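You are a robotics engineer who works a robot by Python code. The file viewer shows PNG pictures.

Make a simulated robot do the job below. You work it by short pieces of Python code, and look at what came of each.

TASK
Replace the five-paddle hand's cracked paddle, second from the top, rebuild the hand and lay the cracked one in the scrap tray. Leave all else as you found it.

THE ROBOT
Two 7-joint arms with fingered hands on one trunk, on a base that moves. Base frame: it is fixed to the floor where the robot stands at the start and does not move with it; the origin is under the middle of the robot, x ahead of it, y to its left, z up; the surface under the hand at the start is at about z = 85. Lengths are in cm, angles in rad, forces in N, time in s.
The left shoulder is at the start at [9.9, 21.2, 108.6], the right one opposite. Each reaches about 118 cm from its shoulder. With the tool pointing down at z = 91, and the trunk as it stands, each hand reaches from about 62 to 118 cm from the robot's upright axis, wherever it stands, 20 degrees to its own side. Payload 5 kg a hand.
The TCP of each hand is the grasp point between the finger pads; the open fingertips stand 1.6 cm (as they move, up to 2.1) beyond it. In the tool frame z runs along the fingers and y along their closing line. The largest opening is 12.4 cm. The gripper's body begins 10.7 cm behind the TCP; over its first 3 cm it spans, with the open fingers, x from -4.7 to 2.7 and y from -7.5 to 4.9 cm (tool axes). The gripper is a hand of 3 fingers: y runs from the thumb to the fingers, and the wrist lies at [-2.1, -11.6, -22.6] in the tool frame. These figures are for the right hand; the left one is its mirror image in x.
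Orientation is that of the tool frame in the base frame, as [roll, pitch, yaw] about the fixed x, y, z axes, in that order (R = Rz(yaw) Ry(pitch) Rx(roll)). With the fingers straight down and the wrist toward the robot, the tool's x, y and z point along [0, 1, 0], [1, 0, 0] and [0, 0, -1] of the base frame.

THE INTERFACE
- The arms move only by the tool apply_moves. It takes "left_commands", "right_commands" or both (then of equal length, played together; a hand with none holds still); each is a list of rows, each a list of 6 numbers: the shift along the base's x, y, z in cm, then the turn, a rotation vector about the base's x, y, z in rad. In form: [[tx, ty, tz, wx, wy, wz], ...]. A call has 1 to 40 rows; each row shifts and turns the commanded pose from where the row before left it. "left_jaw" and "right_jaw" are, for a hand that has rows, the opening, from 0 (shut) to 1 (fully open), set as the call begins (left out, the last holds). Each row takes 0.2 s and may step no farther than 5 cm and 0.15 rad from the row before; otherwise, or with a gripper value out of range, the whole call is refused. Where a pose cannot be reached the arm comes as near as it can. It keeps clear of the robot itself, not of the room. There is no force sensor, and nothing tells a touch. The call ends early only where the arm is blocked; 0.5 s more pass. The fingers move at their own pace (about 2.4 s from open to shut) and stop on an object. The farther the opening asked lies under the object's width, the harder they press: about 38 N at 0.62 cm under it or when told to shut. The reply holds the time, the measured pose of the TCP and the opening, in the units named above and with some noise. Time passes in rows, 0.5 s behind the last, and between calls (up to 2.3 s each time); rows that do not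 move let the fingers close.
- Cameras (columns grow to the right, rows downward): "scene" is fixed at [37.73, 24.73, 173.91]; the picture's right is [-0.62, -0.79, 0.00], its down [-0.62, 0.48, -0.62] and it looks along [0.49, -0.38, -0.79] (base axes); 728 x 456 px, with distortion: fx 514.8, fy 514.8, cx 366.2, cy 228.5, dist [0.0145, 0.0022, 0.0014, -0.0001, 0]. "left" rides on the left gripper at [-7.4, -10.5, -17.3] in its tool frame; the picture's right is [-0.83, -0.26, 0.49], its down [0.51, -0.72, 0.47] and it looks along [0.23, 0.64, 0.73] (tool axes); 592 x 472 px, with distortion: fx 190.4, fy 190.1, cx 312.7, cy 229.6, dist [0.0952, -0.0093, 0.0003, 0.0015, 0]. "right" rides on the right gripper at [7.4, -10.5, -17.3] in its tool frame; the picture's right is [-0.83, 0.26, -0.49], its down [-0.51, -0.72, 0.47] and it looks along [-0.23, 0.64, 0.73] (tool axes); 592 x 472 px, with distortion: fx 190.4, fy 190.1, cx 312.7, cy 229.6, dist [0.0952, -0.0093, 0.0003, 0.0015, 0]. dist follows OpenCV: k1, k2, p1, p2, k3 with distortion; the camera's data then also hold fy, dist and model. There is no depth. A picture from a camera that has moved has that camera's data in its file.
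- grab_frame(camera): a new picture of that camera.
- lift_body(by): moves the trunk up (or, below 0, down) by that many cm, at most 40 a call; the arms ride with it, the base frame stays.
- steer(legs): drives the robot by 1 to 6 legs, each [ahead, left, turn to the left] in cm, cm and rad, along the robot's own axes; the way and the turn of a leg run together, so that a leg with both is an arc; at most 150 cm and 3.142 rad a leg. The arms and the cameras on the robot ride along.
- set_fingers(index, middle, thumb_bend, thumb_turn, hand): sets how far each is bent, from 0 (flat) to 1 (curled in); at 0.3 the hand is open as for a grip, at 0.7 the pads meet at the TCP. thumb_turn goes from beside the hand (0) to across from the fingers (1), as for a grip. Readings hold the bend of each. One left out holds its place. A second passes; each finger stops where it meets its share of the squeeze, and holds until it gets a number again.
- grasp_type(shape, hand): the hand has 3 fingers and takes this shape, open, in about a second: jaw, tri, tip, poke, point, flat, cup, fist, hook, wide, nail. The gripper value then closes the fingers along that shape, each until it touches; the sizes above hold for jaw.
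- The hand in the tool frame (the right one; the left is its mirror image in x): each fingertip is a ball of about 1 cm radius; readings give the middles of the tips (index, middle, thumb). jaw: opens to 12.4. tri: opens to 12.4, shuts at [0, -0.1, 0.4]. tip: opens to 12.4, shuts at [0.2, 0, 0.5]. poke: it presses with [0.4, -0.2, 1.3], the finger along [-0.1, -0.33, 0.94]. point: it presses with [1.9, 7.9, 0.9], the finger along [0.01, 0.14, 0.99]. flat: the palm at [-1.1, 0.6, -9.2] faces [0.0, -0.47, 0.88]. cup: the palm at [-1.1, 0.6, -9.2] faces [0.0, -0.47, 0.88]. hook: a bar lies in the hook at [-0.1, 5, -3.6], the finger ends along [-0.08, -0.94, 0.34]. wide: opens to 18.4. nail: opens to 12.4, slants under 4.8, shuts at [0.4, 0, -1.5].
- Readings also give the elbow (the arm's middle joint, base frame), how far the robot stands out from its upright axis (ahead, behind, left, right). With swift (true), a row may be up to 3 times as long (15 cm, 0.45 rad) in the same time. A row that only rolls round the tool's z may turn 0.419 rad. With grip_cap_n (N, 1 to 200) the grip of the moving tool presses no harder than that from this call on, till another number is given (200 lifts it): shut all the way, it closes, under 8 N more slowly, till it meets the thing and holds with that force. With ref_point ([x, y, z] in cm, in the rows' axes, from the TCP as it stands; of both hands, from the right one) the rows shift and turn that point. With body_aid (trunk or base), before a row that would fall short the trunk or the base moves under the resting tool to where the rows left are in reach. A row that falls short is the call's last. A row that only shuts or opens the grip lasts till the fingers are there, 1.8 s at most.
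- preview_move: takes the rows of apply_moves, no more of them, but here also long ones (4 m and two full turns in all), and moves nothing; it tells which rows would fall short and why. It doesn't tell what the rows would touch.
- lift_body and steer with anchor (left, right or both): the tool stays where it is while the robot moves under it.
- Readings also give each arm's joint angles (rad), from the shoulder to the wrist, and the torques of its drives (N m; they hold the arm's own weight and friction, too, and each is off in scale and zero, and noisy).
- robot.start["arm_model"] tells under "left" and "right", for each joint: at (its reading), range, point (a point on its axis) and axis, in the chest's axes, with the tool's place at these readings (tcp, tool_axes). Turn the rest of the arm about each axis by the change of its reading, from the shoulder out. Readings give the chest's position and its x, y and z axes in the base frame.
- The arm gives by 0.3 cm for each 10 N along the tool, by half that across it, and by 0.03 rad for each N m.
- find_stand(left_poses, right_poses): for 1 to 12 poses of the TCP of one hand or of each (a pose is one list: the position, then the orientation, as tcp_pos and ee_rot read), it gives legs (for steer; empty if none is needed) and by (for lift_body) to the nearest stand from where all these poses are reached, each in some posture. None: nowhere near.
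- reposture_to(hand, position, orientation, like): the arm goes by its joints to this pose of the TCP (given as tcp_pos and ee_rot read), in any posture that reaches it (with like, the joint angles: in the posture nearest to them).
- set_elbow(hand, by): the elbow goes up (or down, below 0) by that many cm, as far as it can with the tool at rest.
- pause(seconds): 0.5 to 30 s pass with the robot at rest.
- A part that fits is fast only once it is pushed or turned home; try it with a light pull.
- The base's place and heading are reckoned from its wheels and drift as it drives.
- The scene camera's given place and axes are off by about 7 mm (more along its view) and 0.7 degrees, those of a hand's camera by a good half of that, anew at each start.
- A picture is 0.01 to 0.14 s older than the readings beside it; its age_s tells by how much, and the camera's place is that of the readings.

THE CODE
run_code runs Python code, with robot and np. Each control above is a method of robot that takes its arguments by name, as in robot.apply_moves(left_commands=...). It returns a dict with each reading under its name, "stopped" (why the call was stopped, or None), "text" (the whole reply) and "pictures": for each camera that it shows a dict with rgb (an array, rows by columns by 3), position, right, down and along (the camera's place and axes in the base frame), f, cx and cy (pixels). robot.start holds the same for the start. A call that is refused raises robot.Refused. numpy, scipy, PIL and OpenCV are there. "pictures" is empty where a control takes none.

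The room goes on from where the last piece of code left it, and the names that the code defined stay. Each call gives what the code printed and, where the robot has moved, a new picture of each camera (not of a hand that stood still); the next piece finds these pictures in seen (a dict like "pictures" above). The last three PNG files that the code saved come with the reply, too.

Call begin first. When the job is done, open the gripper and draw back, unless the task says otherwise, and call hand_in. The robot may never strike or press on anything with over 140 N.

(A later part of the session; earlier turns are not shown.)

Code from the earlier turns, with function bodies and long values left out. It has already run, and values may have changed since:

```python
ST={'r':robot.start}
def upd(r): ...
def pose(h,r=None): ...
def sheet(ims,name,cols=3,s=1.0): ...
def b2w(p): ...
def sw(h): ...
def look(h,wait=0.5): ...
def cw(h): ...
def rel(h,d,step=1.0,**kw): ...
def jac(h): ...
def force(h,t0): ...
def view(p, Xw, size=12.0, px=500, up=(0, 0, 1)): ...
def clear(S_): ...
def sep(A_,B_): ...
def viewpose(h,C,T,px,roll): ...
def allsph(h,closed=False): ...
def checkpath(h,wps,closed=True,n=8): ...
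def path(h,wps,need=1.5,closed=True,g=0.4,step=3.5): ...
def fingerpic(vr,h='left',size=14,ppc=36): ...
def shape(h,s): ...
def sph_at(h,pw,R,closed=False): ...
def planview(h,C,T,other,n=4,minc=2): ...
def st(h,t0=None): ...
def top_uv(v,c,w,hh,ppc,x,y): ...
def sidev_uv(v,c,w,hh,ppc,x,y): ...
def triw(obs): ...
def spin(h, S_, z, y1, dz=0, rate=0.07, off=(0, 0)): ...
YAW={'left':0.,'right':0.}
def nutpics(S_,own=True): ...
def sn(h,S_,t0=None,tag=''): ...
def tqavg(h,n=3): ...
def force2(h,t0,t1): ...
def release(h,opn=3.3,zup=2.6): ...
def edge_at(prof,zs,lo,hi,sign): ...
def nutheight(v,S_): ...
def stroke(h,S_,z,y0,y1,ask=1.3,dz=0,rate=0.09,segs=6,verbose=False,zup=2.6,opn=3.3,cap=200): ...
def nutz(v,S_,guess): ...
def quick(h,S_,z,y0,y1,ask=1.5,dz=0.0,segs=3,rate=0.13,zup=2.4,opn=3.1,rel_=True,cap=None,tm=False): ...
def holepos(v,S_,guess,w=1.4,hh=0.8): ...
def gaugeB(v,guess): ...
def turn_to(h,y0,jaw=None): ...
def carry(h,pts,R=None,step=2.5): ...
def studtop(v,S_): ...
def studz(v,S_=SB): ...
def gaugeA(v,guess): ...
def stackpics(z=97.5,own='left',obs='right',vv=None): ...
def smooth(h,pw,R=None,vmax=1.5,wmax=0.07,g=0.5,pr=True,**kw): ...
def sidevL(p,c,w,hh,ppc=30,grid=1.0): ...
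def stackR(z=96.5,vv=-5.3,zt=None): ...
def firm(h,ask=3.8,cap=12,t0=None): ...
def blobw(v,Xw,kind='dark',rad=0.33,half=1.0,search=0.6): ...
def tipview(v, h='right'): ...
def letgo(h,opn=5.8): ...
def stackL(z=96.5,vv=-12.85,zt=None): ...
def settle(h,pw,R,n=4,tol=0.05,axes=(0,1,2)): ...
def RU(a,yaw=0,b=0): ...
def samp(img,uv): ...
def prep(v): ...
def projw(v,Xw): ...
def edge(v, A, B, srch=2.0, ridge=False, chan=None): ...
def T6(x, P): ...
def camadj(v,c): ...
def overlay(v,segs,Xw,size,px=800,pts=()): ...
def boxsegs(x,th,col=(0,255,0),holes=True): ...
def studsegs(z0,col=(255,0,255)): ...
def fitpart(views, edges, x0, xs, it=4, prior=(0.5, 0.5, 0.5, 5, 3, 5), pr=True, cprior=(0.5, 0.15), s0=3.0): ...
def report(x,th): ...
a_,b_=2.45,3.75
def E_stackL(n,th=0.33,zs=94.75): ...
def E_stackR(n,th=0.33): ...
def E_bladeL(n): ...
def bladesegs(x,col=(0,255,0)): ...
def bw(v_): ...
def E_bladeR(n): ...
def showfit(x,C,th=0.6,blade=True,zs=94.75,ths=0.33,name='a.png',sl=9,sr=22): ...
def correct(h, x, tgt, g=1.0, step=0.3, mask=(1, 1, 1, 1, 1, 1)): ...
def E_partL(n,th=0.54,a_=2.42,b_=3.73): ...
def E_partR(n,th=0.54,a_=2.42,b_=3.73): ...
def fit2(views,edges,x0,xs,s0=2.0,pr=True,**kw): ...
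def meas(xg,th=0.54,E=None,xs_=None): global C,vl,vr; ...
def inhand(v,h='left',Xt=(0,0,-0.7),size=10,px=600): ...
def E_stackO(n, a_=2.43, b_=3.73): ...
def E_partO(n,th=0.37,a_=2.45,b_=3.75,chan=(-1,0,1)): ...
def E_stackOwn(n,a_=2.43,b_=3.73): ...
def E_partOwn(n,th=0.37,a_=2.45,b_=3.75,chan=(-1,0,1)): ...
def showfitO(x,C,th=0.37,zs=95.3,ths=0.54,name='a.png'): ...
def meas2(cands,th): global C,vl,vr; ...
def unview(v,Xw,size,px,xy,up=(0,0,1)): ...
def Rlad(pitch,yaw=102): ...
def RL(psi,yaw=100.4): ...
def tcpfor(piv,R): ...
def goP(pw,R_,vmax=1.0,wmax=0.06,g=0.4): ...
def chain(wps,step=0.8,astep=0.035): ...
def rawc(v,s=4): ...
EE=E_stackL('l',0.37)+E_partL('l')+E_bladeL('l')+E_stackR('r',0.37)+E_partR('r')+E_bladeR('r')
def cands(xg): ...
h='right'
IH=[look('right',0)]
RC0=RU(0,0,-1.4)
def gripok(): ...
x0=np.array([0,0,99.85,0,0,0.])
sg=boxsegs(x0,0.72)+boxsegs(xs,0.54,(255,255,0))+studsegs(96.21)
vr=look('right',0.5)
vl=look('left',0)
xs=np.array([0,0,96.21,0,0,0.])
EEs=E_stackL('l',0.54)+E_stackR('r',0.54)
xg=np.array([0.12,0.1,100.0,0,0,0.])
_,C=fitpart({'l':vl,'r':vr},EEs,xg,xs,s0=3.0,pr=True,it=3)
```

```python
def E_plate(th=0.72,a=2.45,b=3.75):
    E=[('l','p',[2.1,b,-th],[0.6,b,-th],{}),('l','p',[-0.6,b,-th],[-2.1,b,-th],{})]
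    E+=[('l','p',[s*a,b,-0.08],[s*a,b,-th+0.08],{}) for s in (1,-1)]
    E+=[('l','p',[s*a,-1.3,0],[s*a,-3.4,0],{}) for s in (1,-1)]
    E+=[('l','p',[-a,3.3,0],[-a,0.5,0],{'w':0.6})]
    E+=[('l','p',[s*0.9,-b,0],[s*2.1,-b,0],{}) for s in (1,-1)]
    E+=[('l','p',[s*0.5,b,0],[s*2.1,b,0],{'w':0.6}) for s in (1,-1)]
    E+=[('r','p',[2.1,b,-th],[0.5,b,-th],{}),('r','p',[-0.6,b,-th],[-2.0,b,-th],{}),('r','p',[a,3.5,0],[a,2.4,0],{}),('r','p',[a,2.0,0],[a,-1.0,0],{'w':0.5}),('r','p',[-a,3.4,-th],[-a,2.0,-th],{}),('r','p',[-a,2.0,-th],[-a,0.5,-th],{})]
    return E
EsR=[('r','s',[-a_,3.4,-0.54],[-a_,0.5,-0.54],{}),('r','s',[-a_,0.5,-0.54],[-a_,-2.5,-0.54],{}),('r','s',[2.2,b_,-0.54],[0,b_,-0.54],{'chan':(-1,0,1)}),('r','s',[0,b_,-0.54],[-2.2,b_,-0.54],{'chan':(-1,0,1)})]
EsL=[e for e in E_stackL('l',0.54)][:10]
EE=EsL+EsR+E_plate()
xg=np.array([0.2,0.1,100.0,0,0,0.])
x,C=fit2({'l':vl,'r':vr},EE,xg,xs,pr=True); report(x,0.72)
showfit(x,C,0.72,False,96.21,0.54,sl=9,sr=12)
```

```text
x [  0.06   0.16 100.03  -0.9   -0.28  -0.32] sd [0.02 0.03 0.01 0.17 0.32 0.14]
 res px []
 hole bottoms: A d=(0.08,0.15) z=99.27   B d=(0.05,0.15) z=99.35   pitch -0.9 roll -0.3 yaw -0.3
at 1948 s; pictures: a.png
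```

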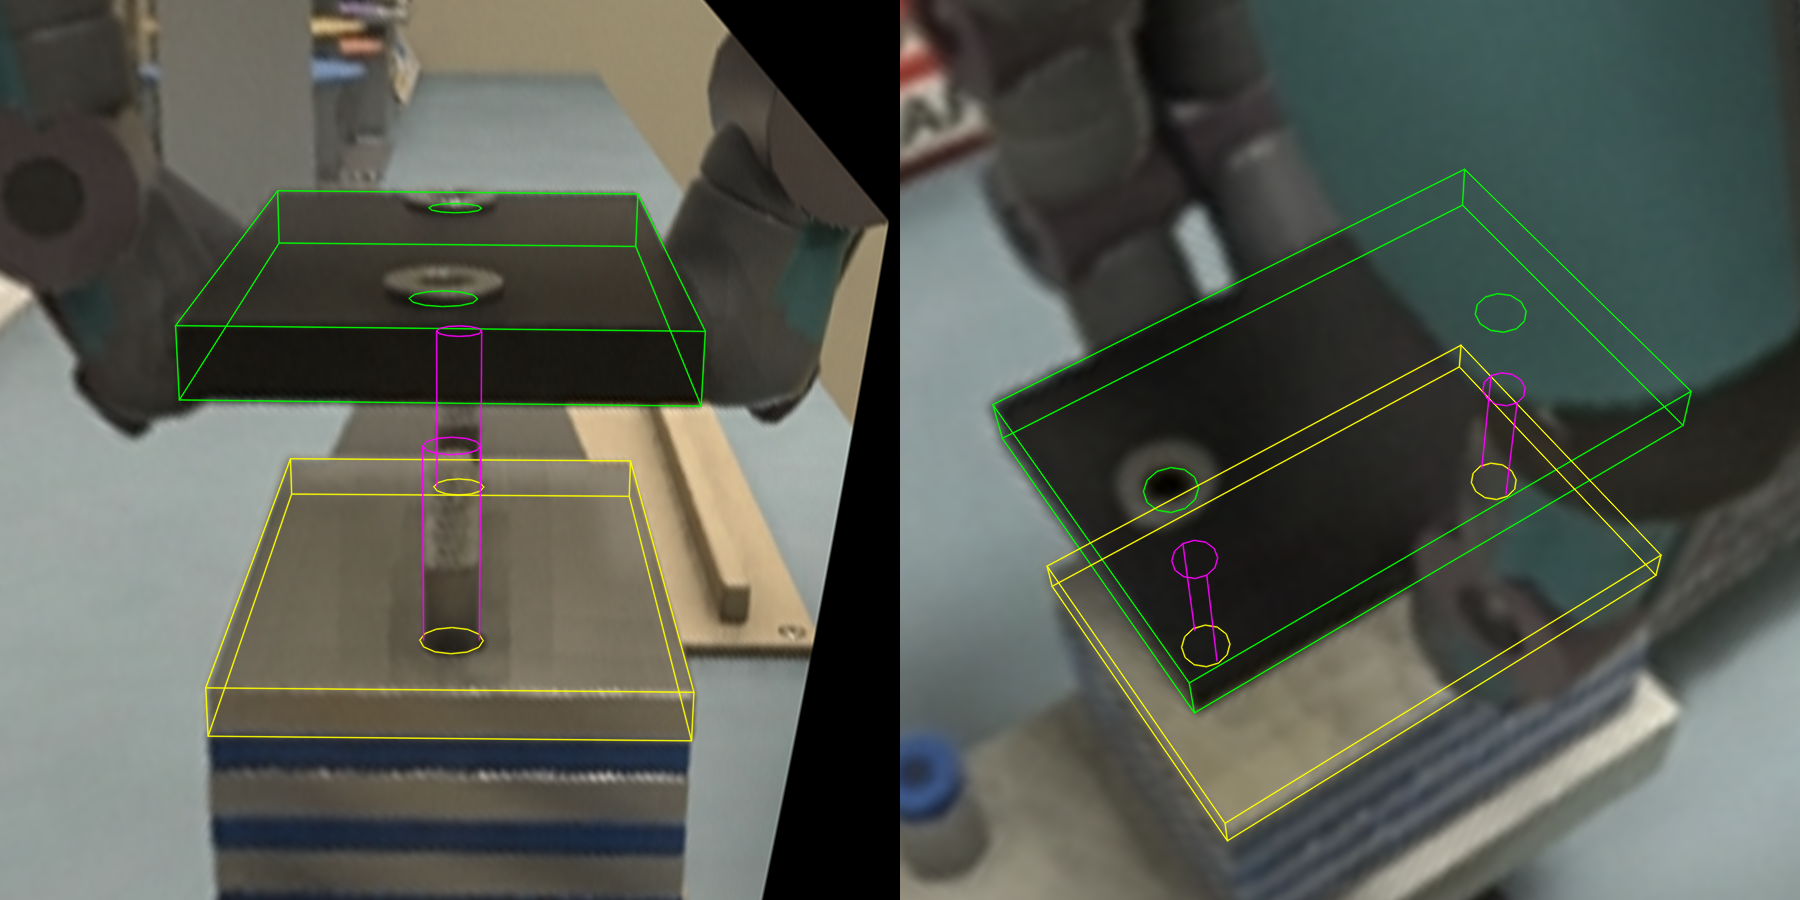

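```python
x=correct('right',x,[0.02,0.06,99.5,0,0,0],mask=(1,1,1,0.7,0,0.5))
sw('right')
x=meas(x,0.72); print(x.round(2))
showfit(x,C,0.72,False,96.21,0.54,sl=8,sr=11)
sheet([view(C['l'],[76.7,-6,98.5],6,900),view(C['r'],[76.7,-7,98.9],7,900)],'b.png',2)
```

```text
right t 1949.2 W [76.91 -9.21 99.48] rv [ 0.69 -1.41 -0.08] open 4.26 stop None
 hole bottoms: A d=(0.09,0.02) z=98.82   B d=(0.03,0.03) z=98.68   pitch 1.6 roll 0.2 yaw -0.6
[ 0.06  0.01 99.47  1.56  0.2  -0.64]
at 1950 s; pictures: scene, right, a.png, b.png
```

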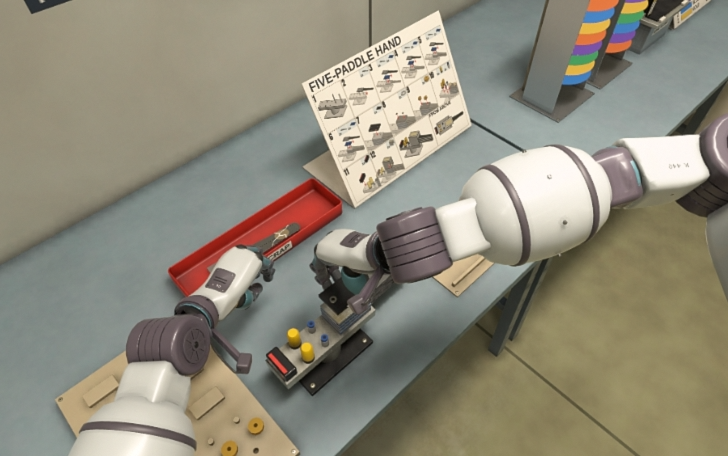

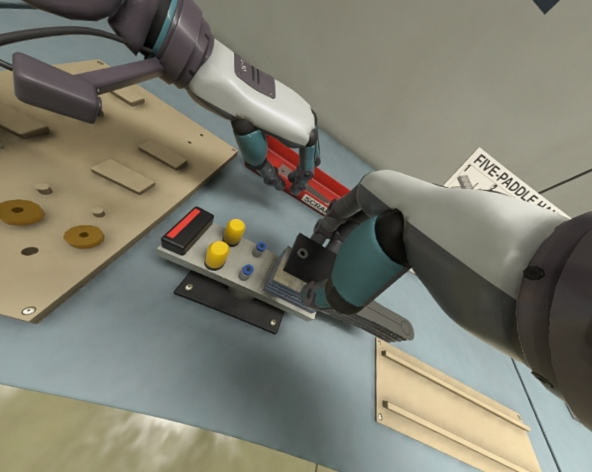

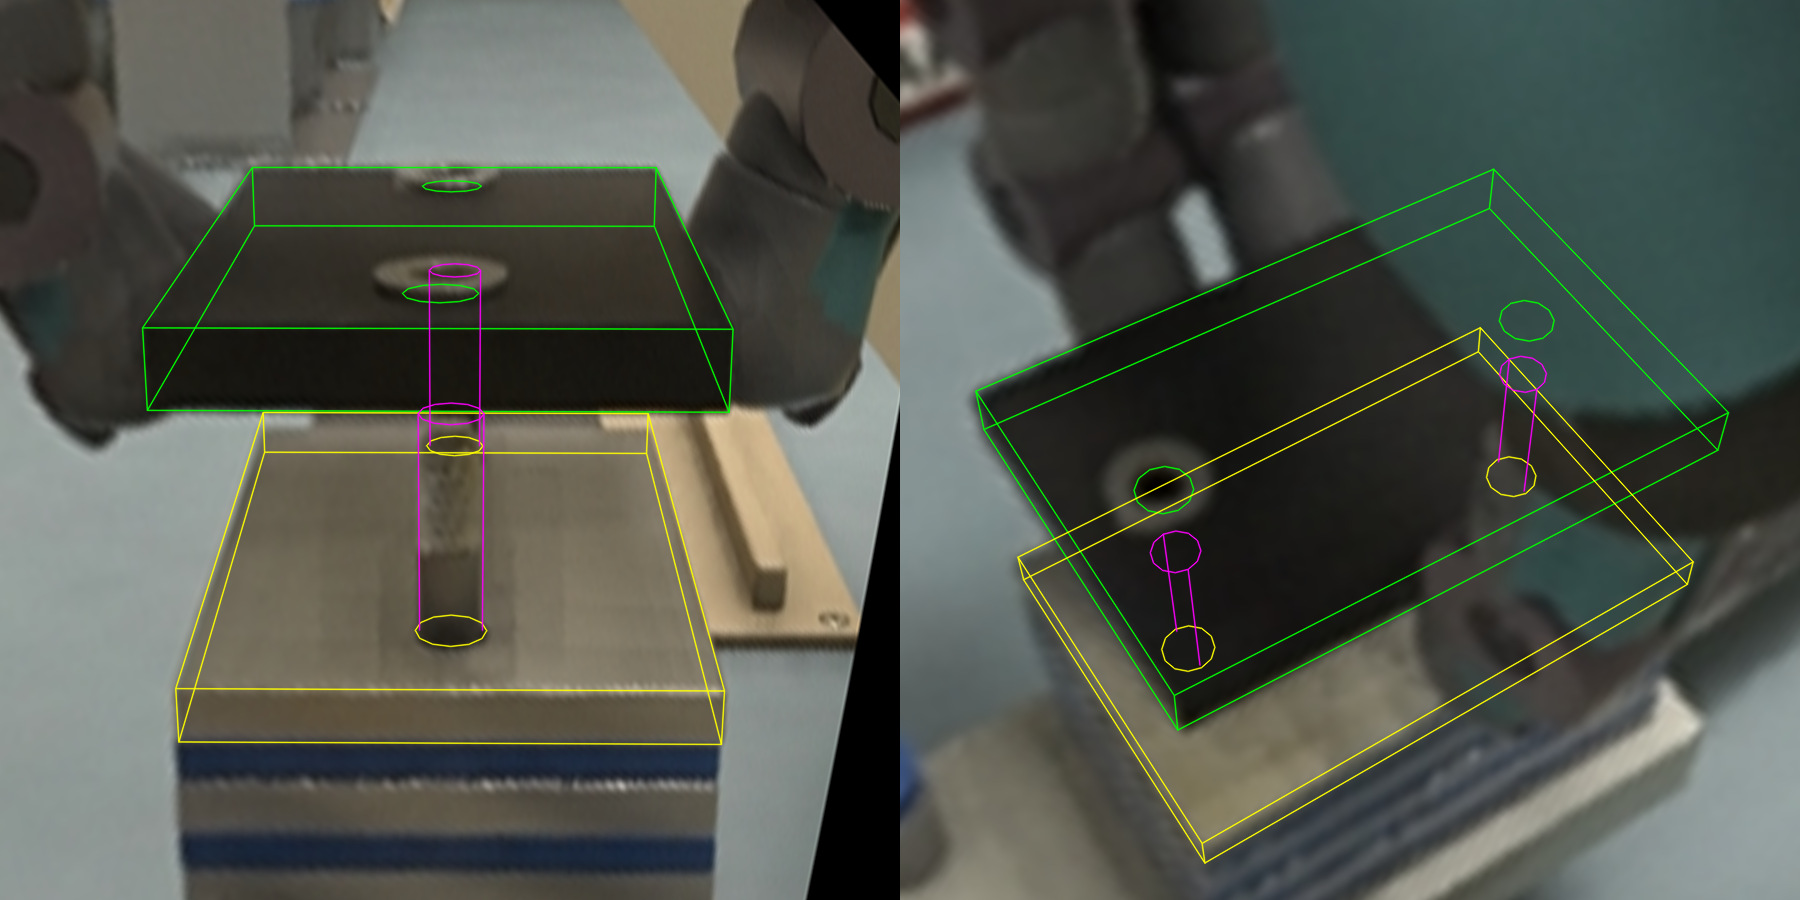

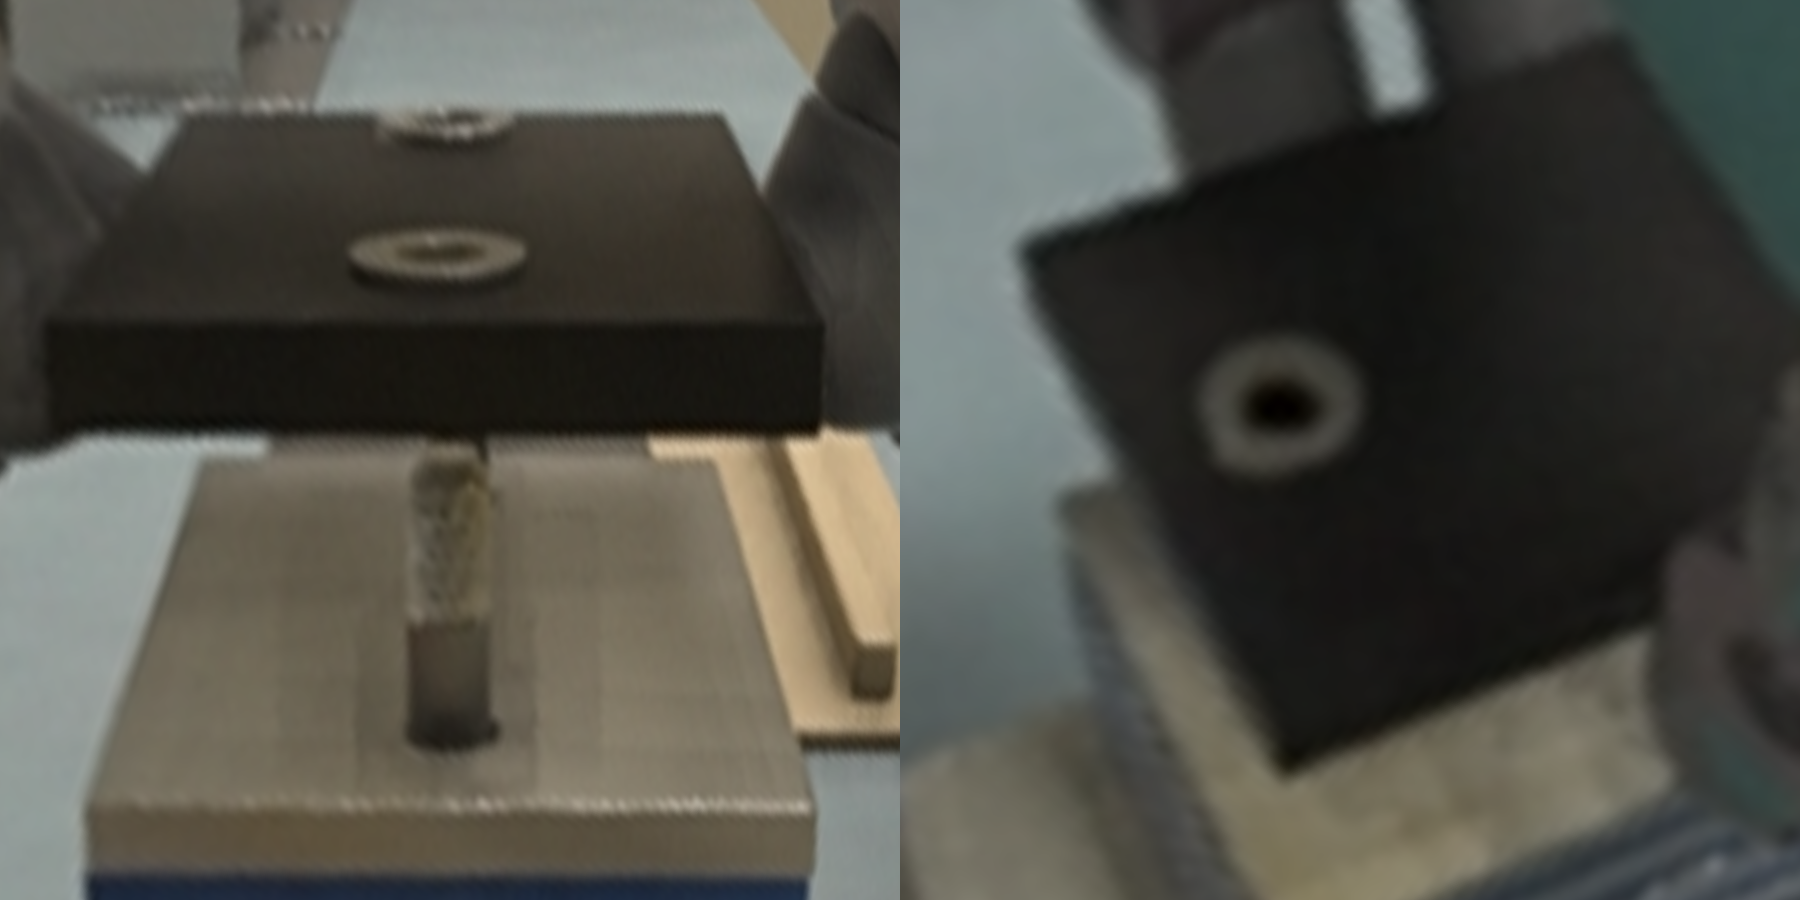

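```python
EsL0=EsL[:8]
_,Ca=fitpart({'l':vl},EsL0,x,xs,s0=3.0,pr=True,it=3)
_,Cb=fitpart(Ca,EsL,x,xs,s0=0.8,pr=True,it=1)
for c_ in (vl,Ca['l'],Cb['l']): print(b2w(c_['position']).round(2), projw(c_,[[76.7+2,-12.825,96.21],[76.7,-5.325,96.21]]).round(1).tolist())
EE=EsL0+EsR+E_plate()
x,C=fit2({'l':vl,'r':vr},EE,x,xs,pr=True); report(x,0.72)
showfit(x,C,0.72,False,96.21,0.54,sl=8,sr=11)
```

```text
x [ 0.06  0.01 99.47  1.56  0.2  -0.64] sd [0.5 0.5 0.5 5.  3.  5. ]
 res px []
x [ 0.06  0.01 99.47  1.56  0.2  -0.64] sd [0.5 0.5 0.5 5.  3.  5. ]
 res px [('ls', -1.4)]
[ 76.73   9.72 103.75] [[443.9, 144.2], [487.7, 165.7]]
[ 76.5    9.54 103.6 ] [[441.2, 145.0], [483.1, 167.1]]
[ 76.53   9.54 103.57] [[441.3, 144.9], [483.1, 167.0]]
x [ 0.07  0.02 99.52  0.08  0.11 -0.33] sd [0.02 0.03 0.02 0.28 0.36 0.14]
 res px [('rs', 1.2), ('rs', -1.4)]
 hole bottoms: A d=(0.08,0.02) z=98.80   B d=(0.05,0.02) z=98.79   pitch 0.1 roll 0.1 yaw -0.3
at 1950 s; pictures: a.png
```

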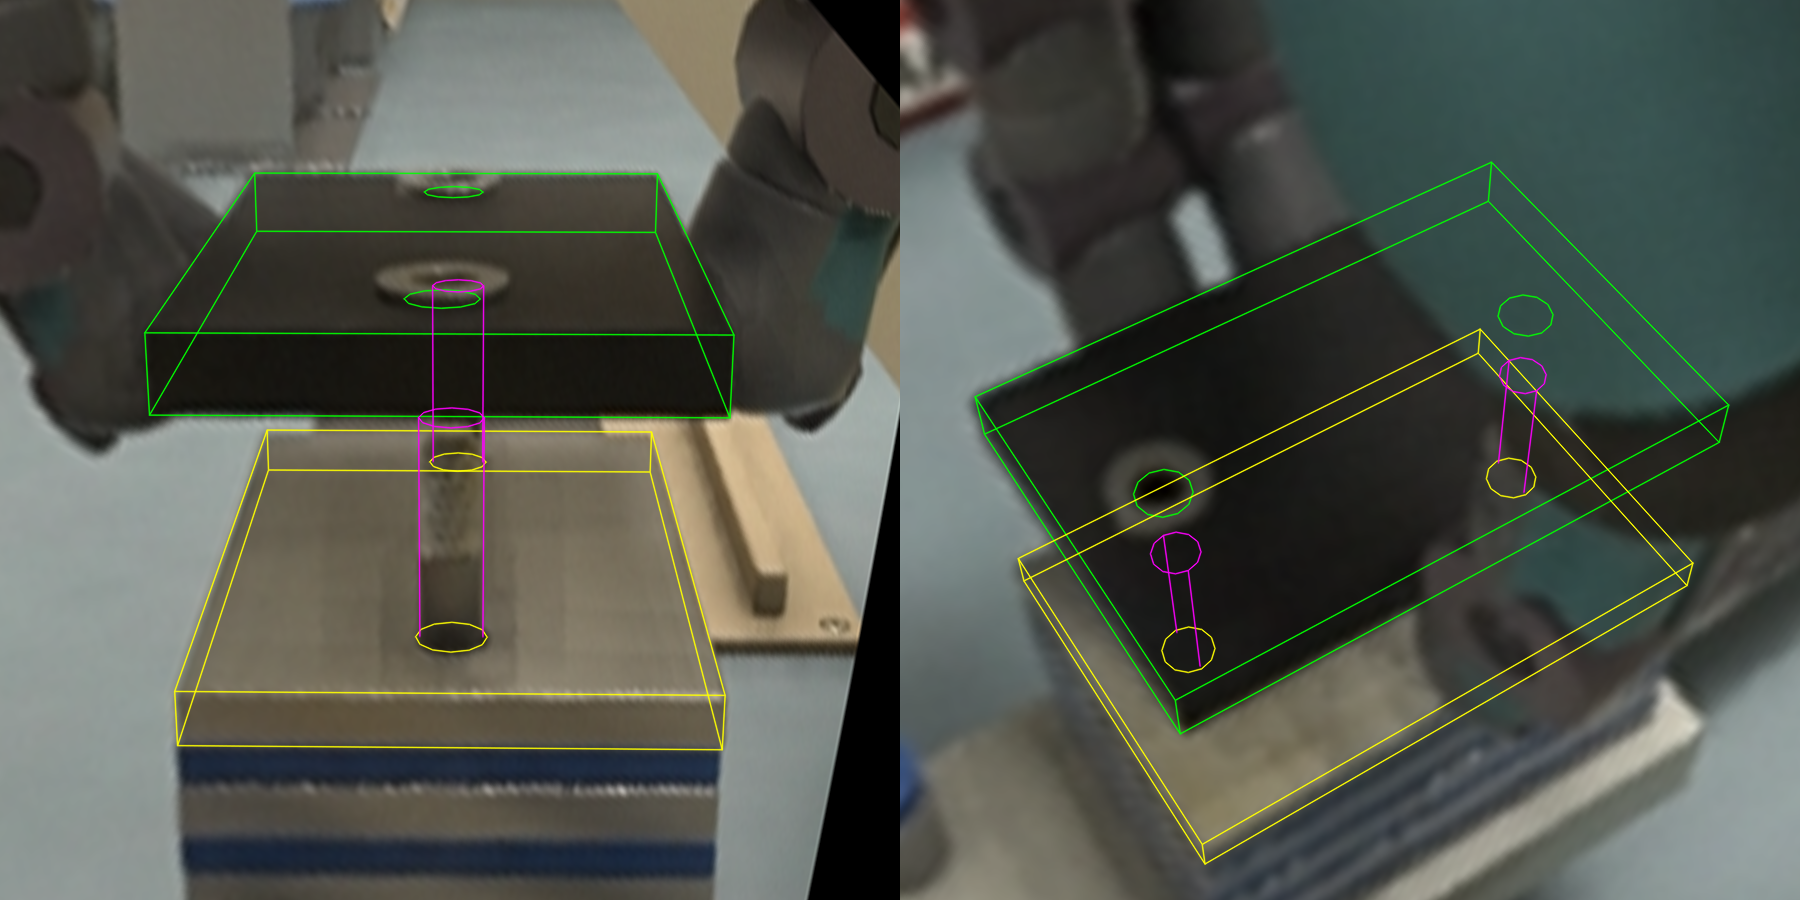

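```python
x=correct('right',x,[0.0,0.05,99.25,0,0,0],mask=(1,1,1,0,0,0.5))
t0=tqavg('right',3); st('right',t0)
x=meas(x,0.72); print(x.round(2))
showfit(x,C,0.72,False,96.21,0.54,sl=8,sr=11)
sheet([view(C['l'],[76.7,-6,98.5],6,900),view(C['r'],[76.7,-7,98.9],7,900)],'b.png',2)
```

```text
t 1952.2 tcp [76.82 -9.17 98.94] open 4.26 tips [[79.92, -7.93, 98.57], [80.03, -10.37, 98.52], [73.42, -9.19, 98.44]] [-0.  -0.1 -0.1]
 hole bottoms: A d=(0.01,0.09) z=98.47   B d=(-0.02,0.09) z=98.46   pitch 0.1 roll 0.1 yaw -0.3
[-0.    0.09 99.19  0.1   0.1  -0.29]
at 1953 s; pictures: scene, right, a.png, b.png
```

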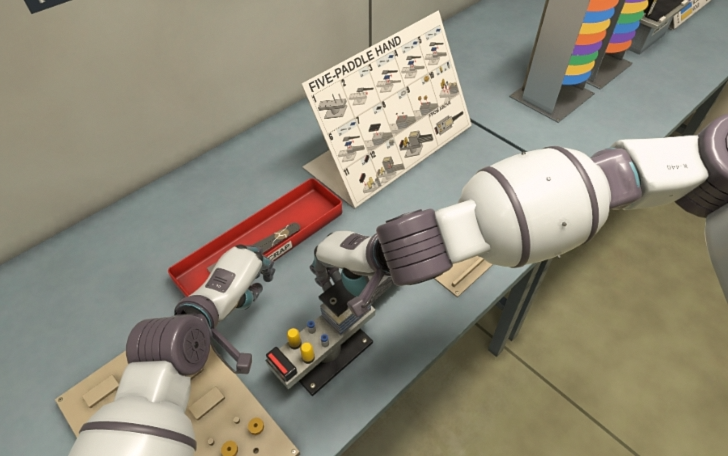

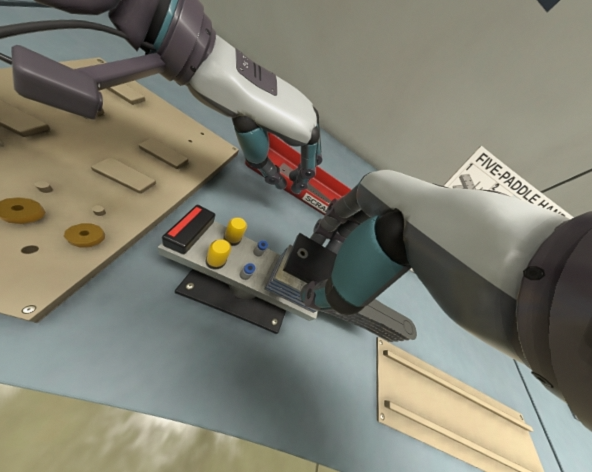

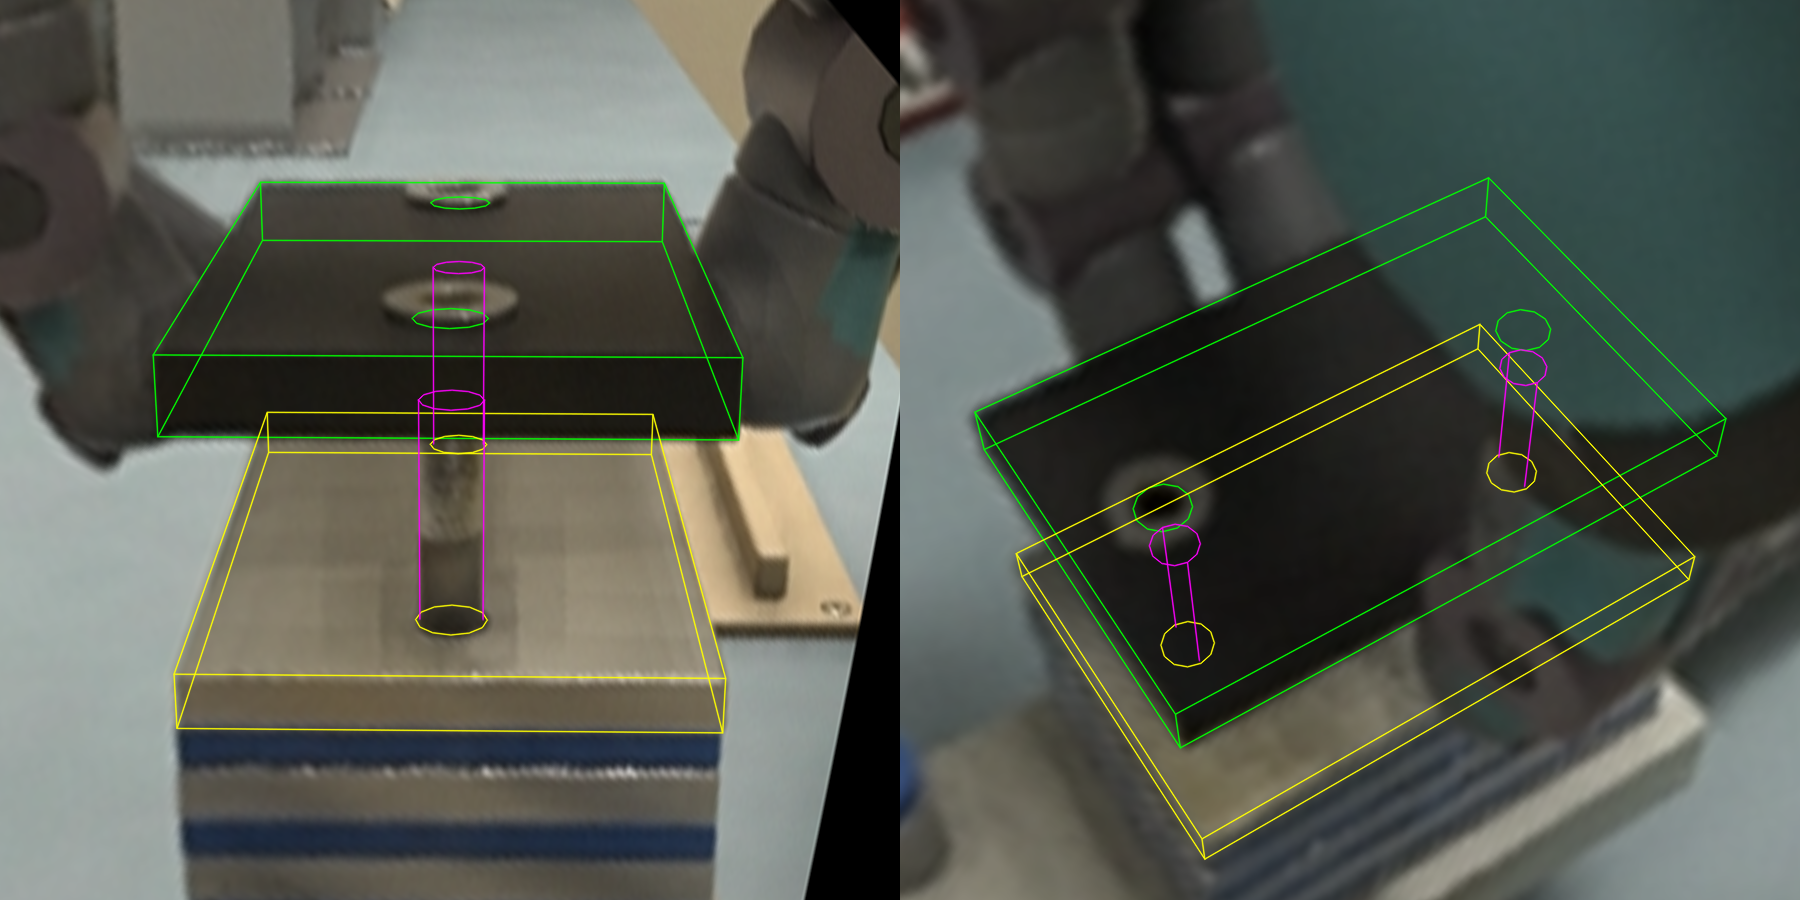

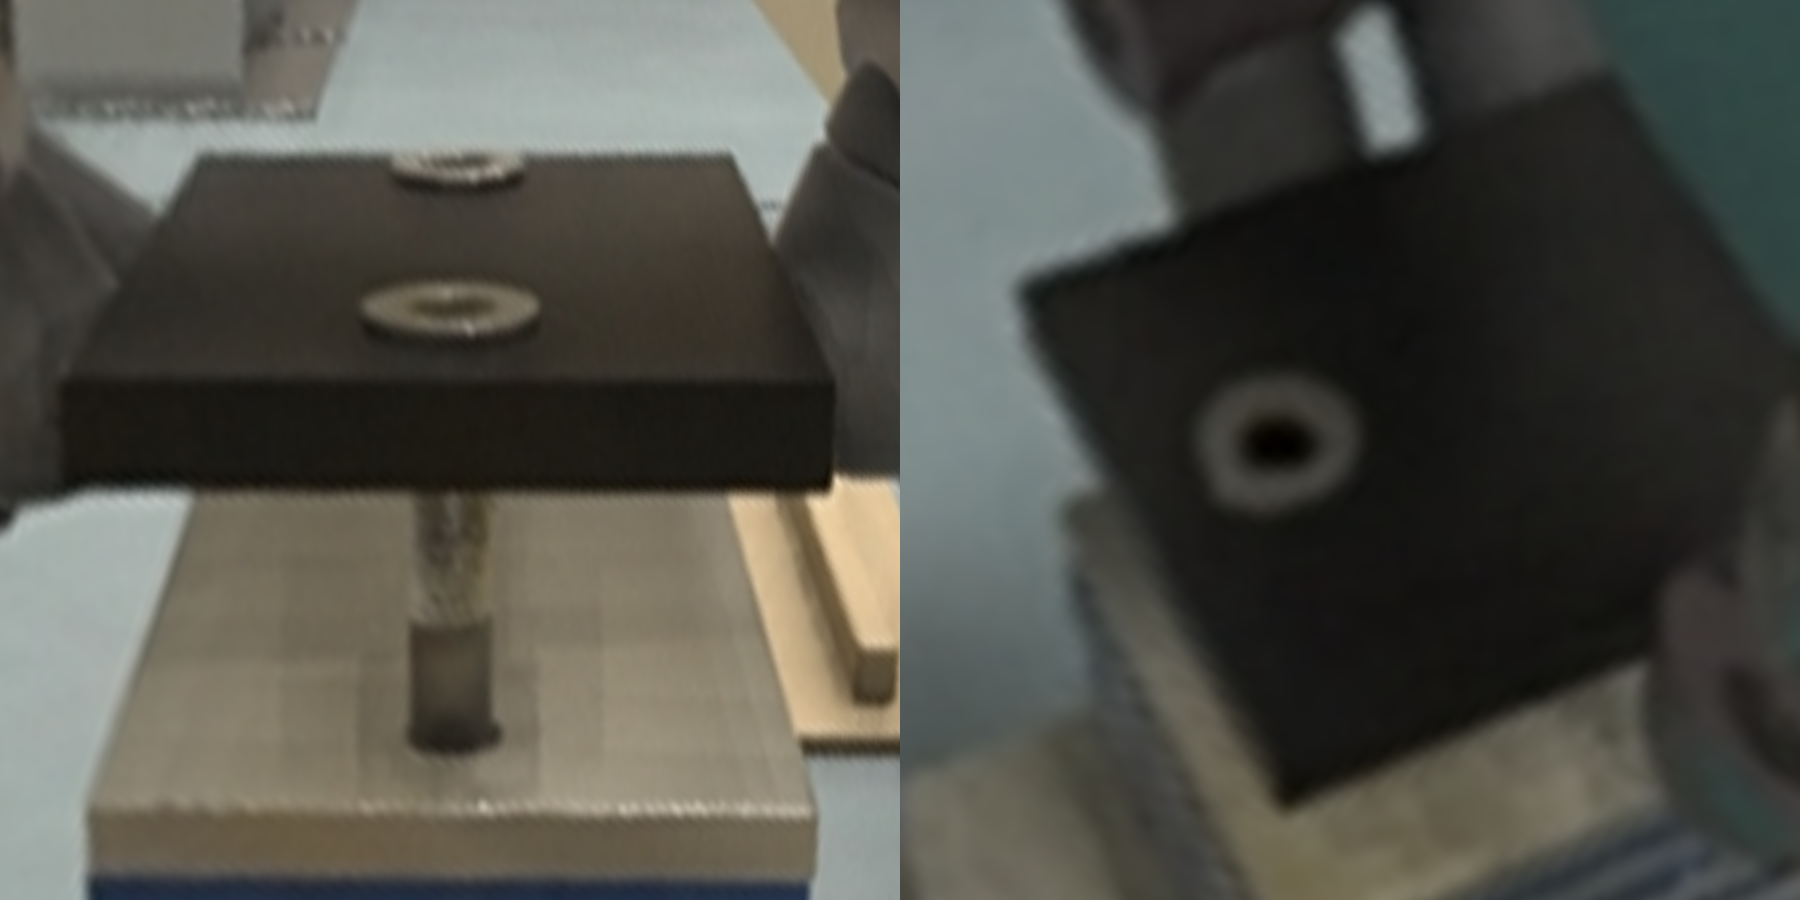

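```python
for i in range(3):
    rel('right',[0,0,-0.2],step=0.1,pr=False); upd(robot.pause(seconds=0.5)); st('right',t0)
    x=meas(x+np.array([0,0,-0.2,0,0,0]),0.72); print(x.round(2))
    f=force('right',t0)
    if f[2]>3 or abs(x[3])>2 or abs(x[4])>2: break
showfit(x,C,0.72,False,96.21,0.54,sl=8,sr=11)
sheet([view(C['l'],[76.7,-6,98.5],6,900),view(C['r'],[76.7,-7,98.5],7,900)],'b.png',2)
```

```text
t 1954.2 tcp [76.74 -9.15 98.96] open 4.26 tips [[79.84, -7.92, 98.59], [79.95, -10.36, 98.54], [73.34, -9.18, 98.46]] [-0.6 -1.   0.7]
 hole bottoms: A d=(-0.07,0.09) z=98.37   B d=(-0.09,0.09) z=98.36   pitch 0.1 roll -0.2 yaw -0.3
[-0.08  0.09 99.08  0.1  -0.16 -0.26]
  t 1956.0 tcp [76.88 -9.09 98.81] open 4.3 tips [[79.88, -7.8, 98.39], [80.09, -10.29, 98.39], [73.53, -9.27, 98.44]] [-0.2 -1.   1.4]
 hole bottoms: A d=(-0.15,0.07) z=98.32   B d=(0.01,0.08) z=98.12   pitch 2.3 roll -0.5 yaw 1.8
[-0.07  0.04 98.94  2.26 -0.5   1.83]
at 1957 s; pictures: scene, a.png, b.png
```

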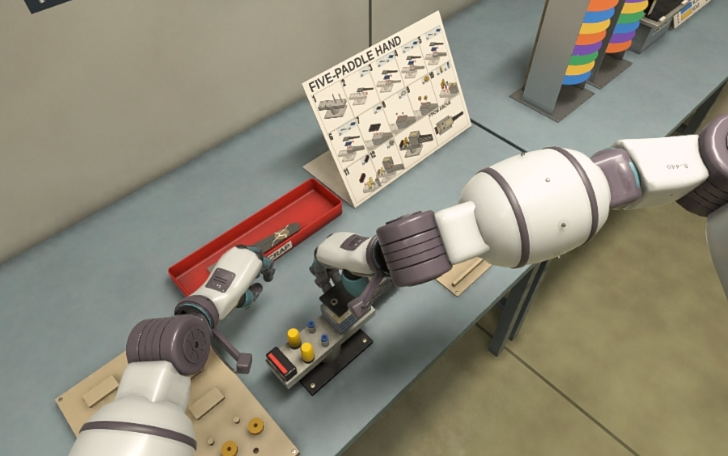

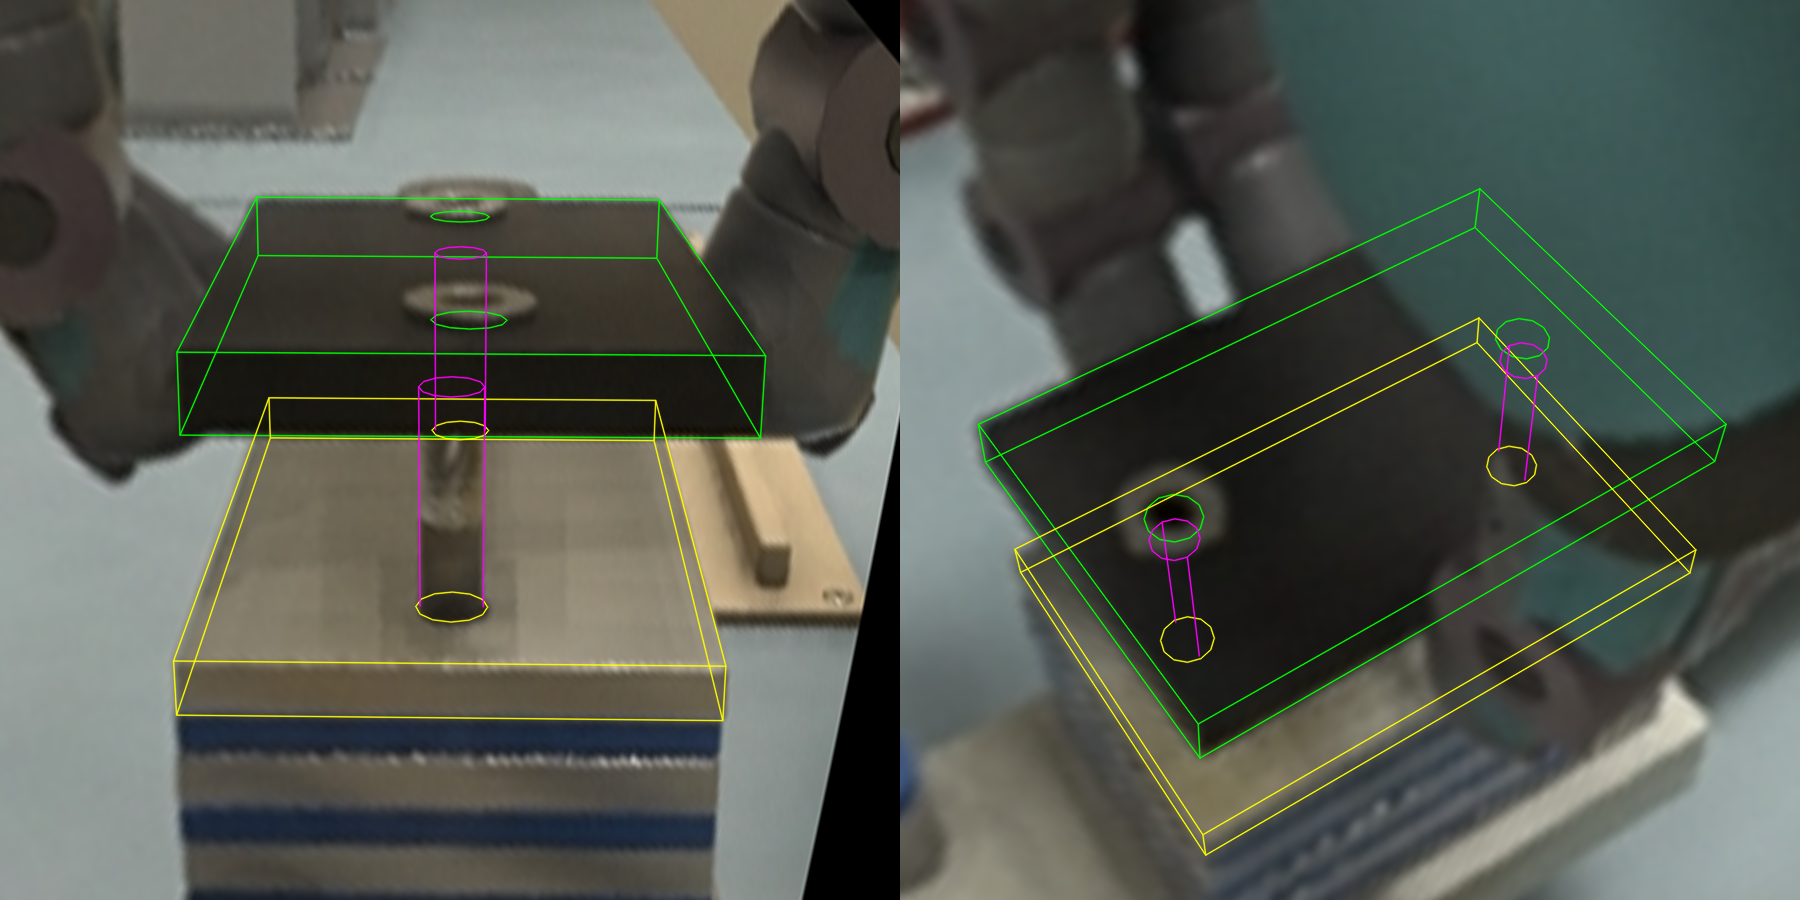

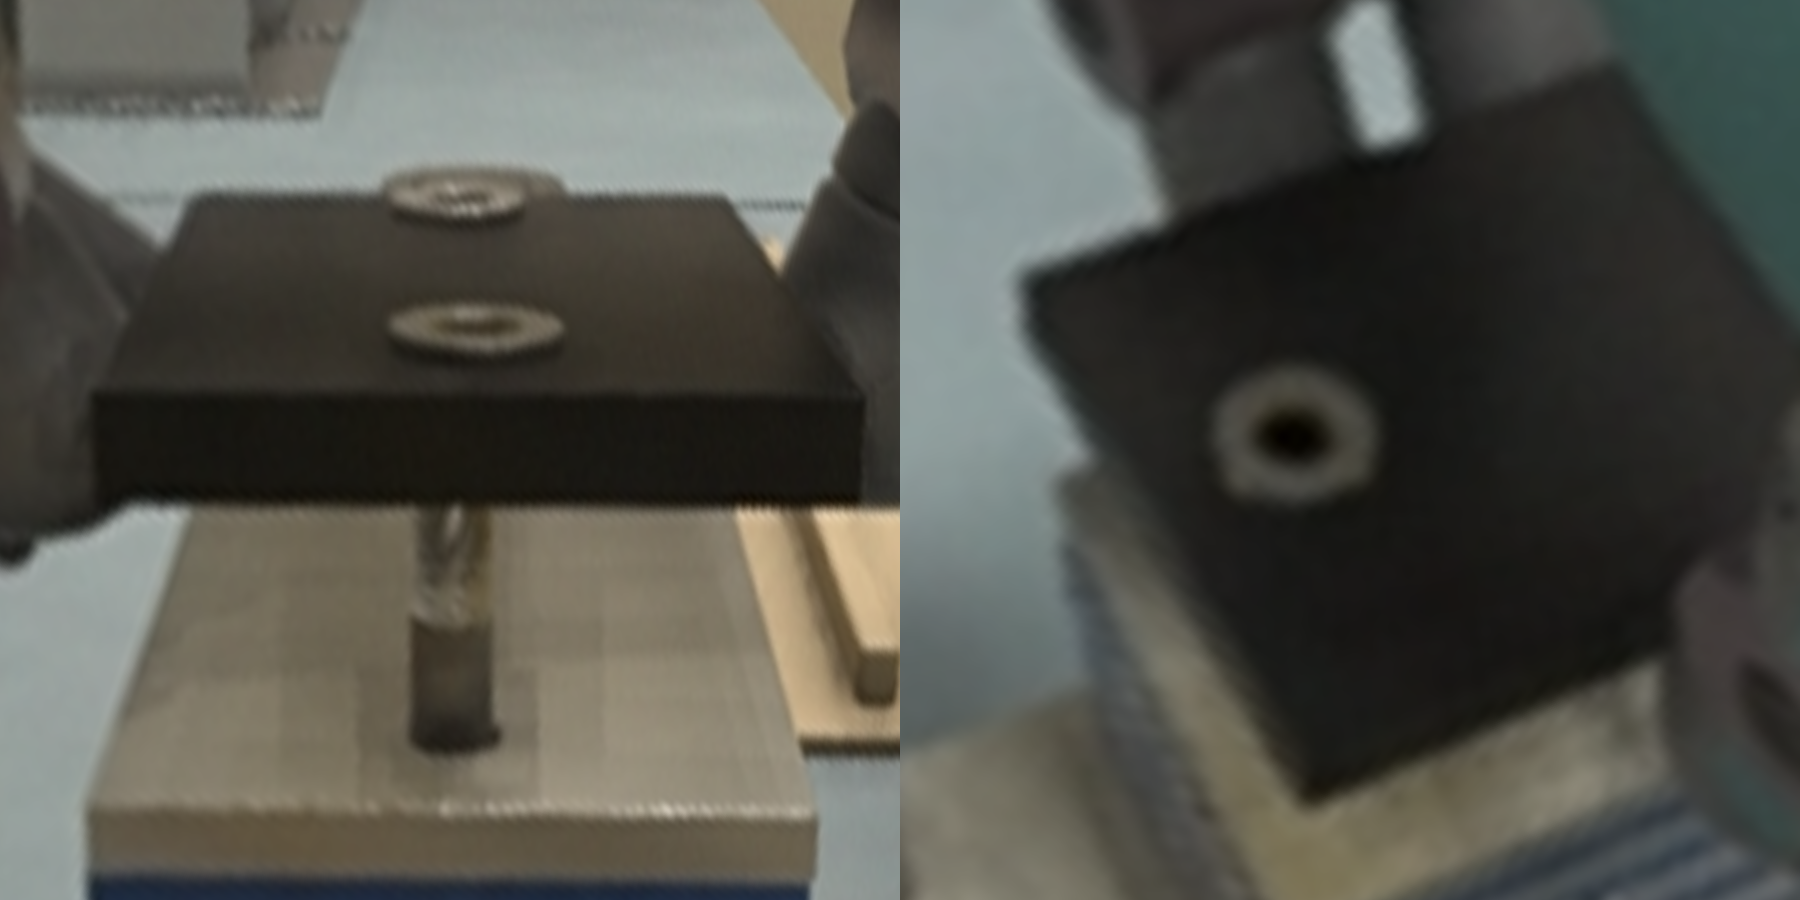

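```python
tg=x.copy(); tg[0]=0.02; tg[5]=-0.1; tg[1]=0.03
x=correct('right',x,tg,step=0.05)
st('right',t0)
x=meas(x,0.72); print(x.round(2))
showfit(x,C,0.72,False,96.21,0.54,sl=8,sr=11)
sheet([view(C['l'],[76.7,-6,98.5],6,900),view(C['r'],[76.7,-7,98.5],7,900)],'b.png',2)
```

```text
t 1957.8 tcp [76.89 -9.27 98.54] open 4.21 tips [[80.09, -8.09, 98.18], [80.07, -10.56, 98.12], [73.46, -9.25, 98.07]] [-1.2 -2.1  0.1]
 hole bottoms: A d=(0.04,0.05) z=98.14   B d=(-0.07,0.05) z=98.01   pitch 1.4 roll -1.2 yaw -1.2
[-0.03  0.04 98.8   1.36 -1.18 -1.24]
at 1958 s; pictures: scene, a.png, b.png
```

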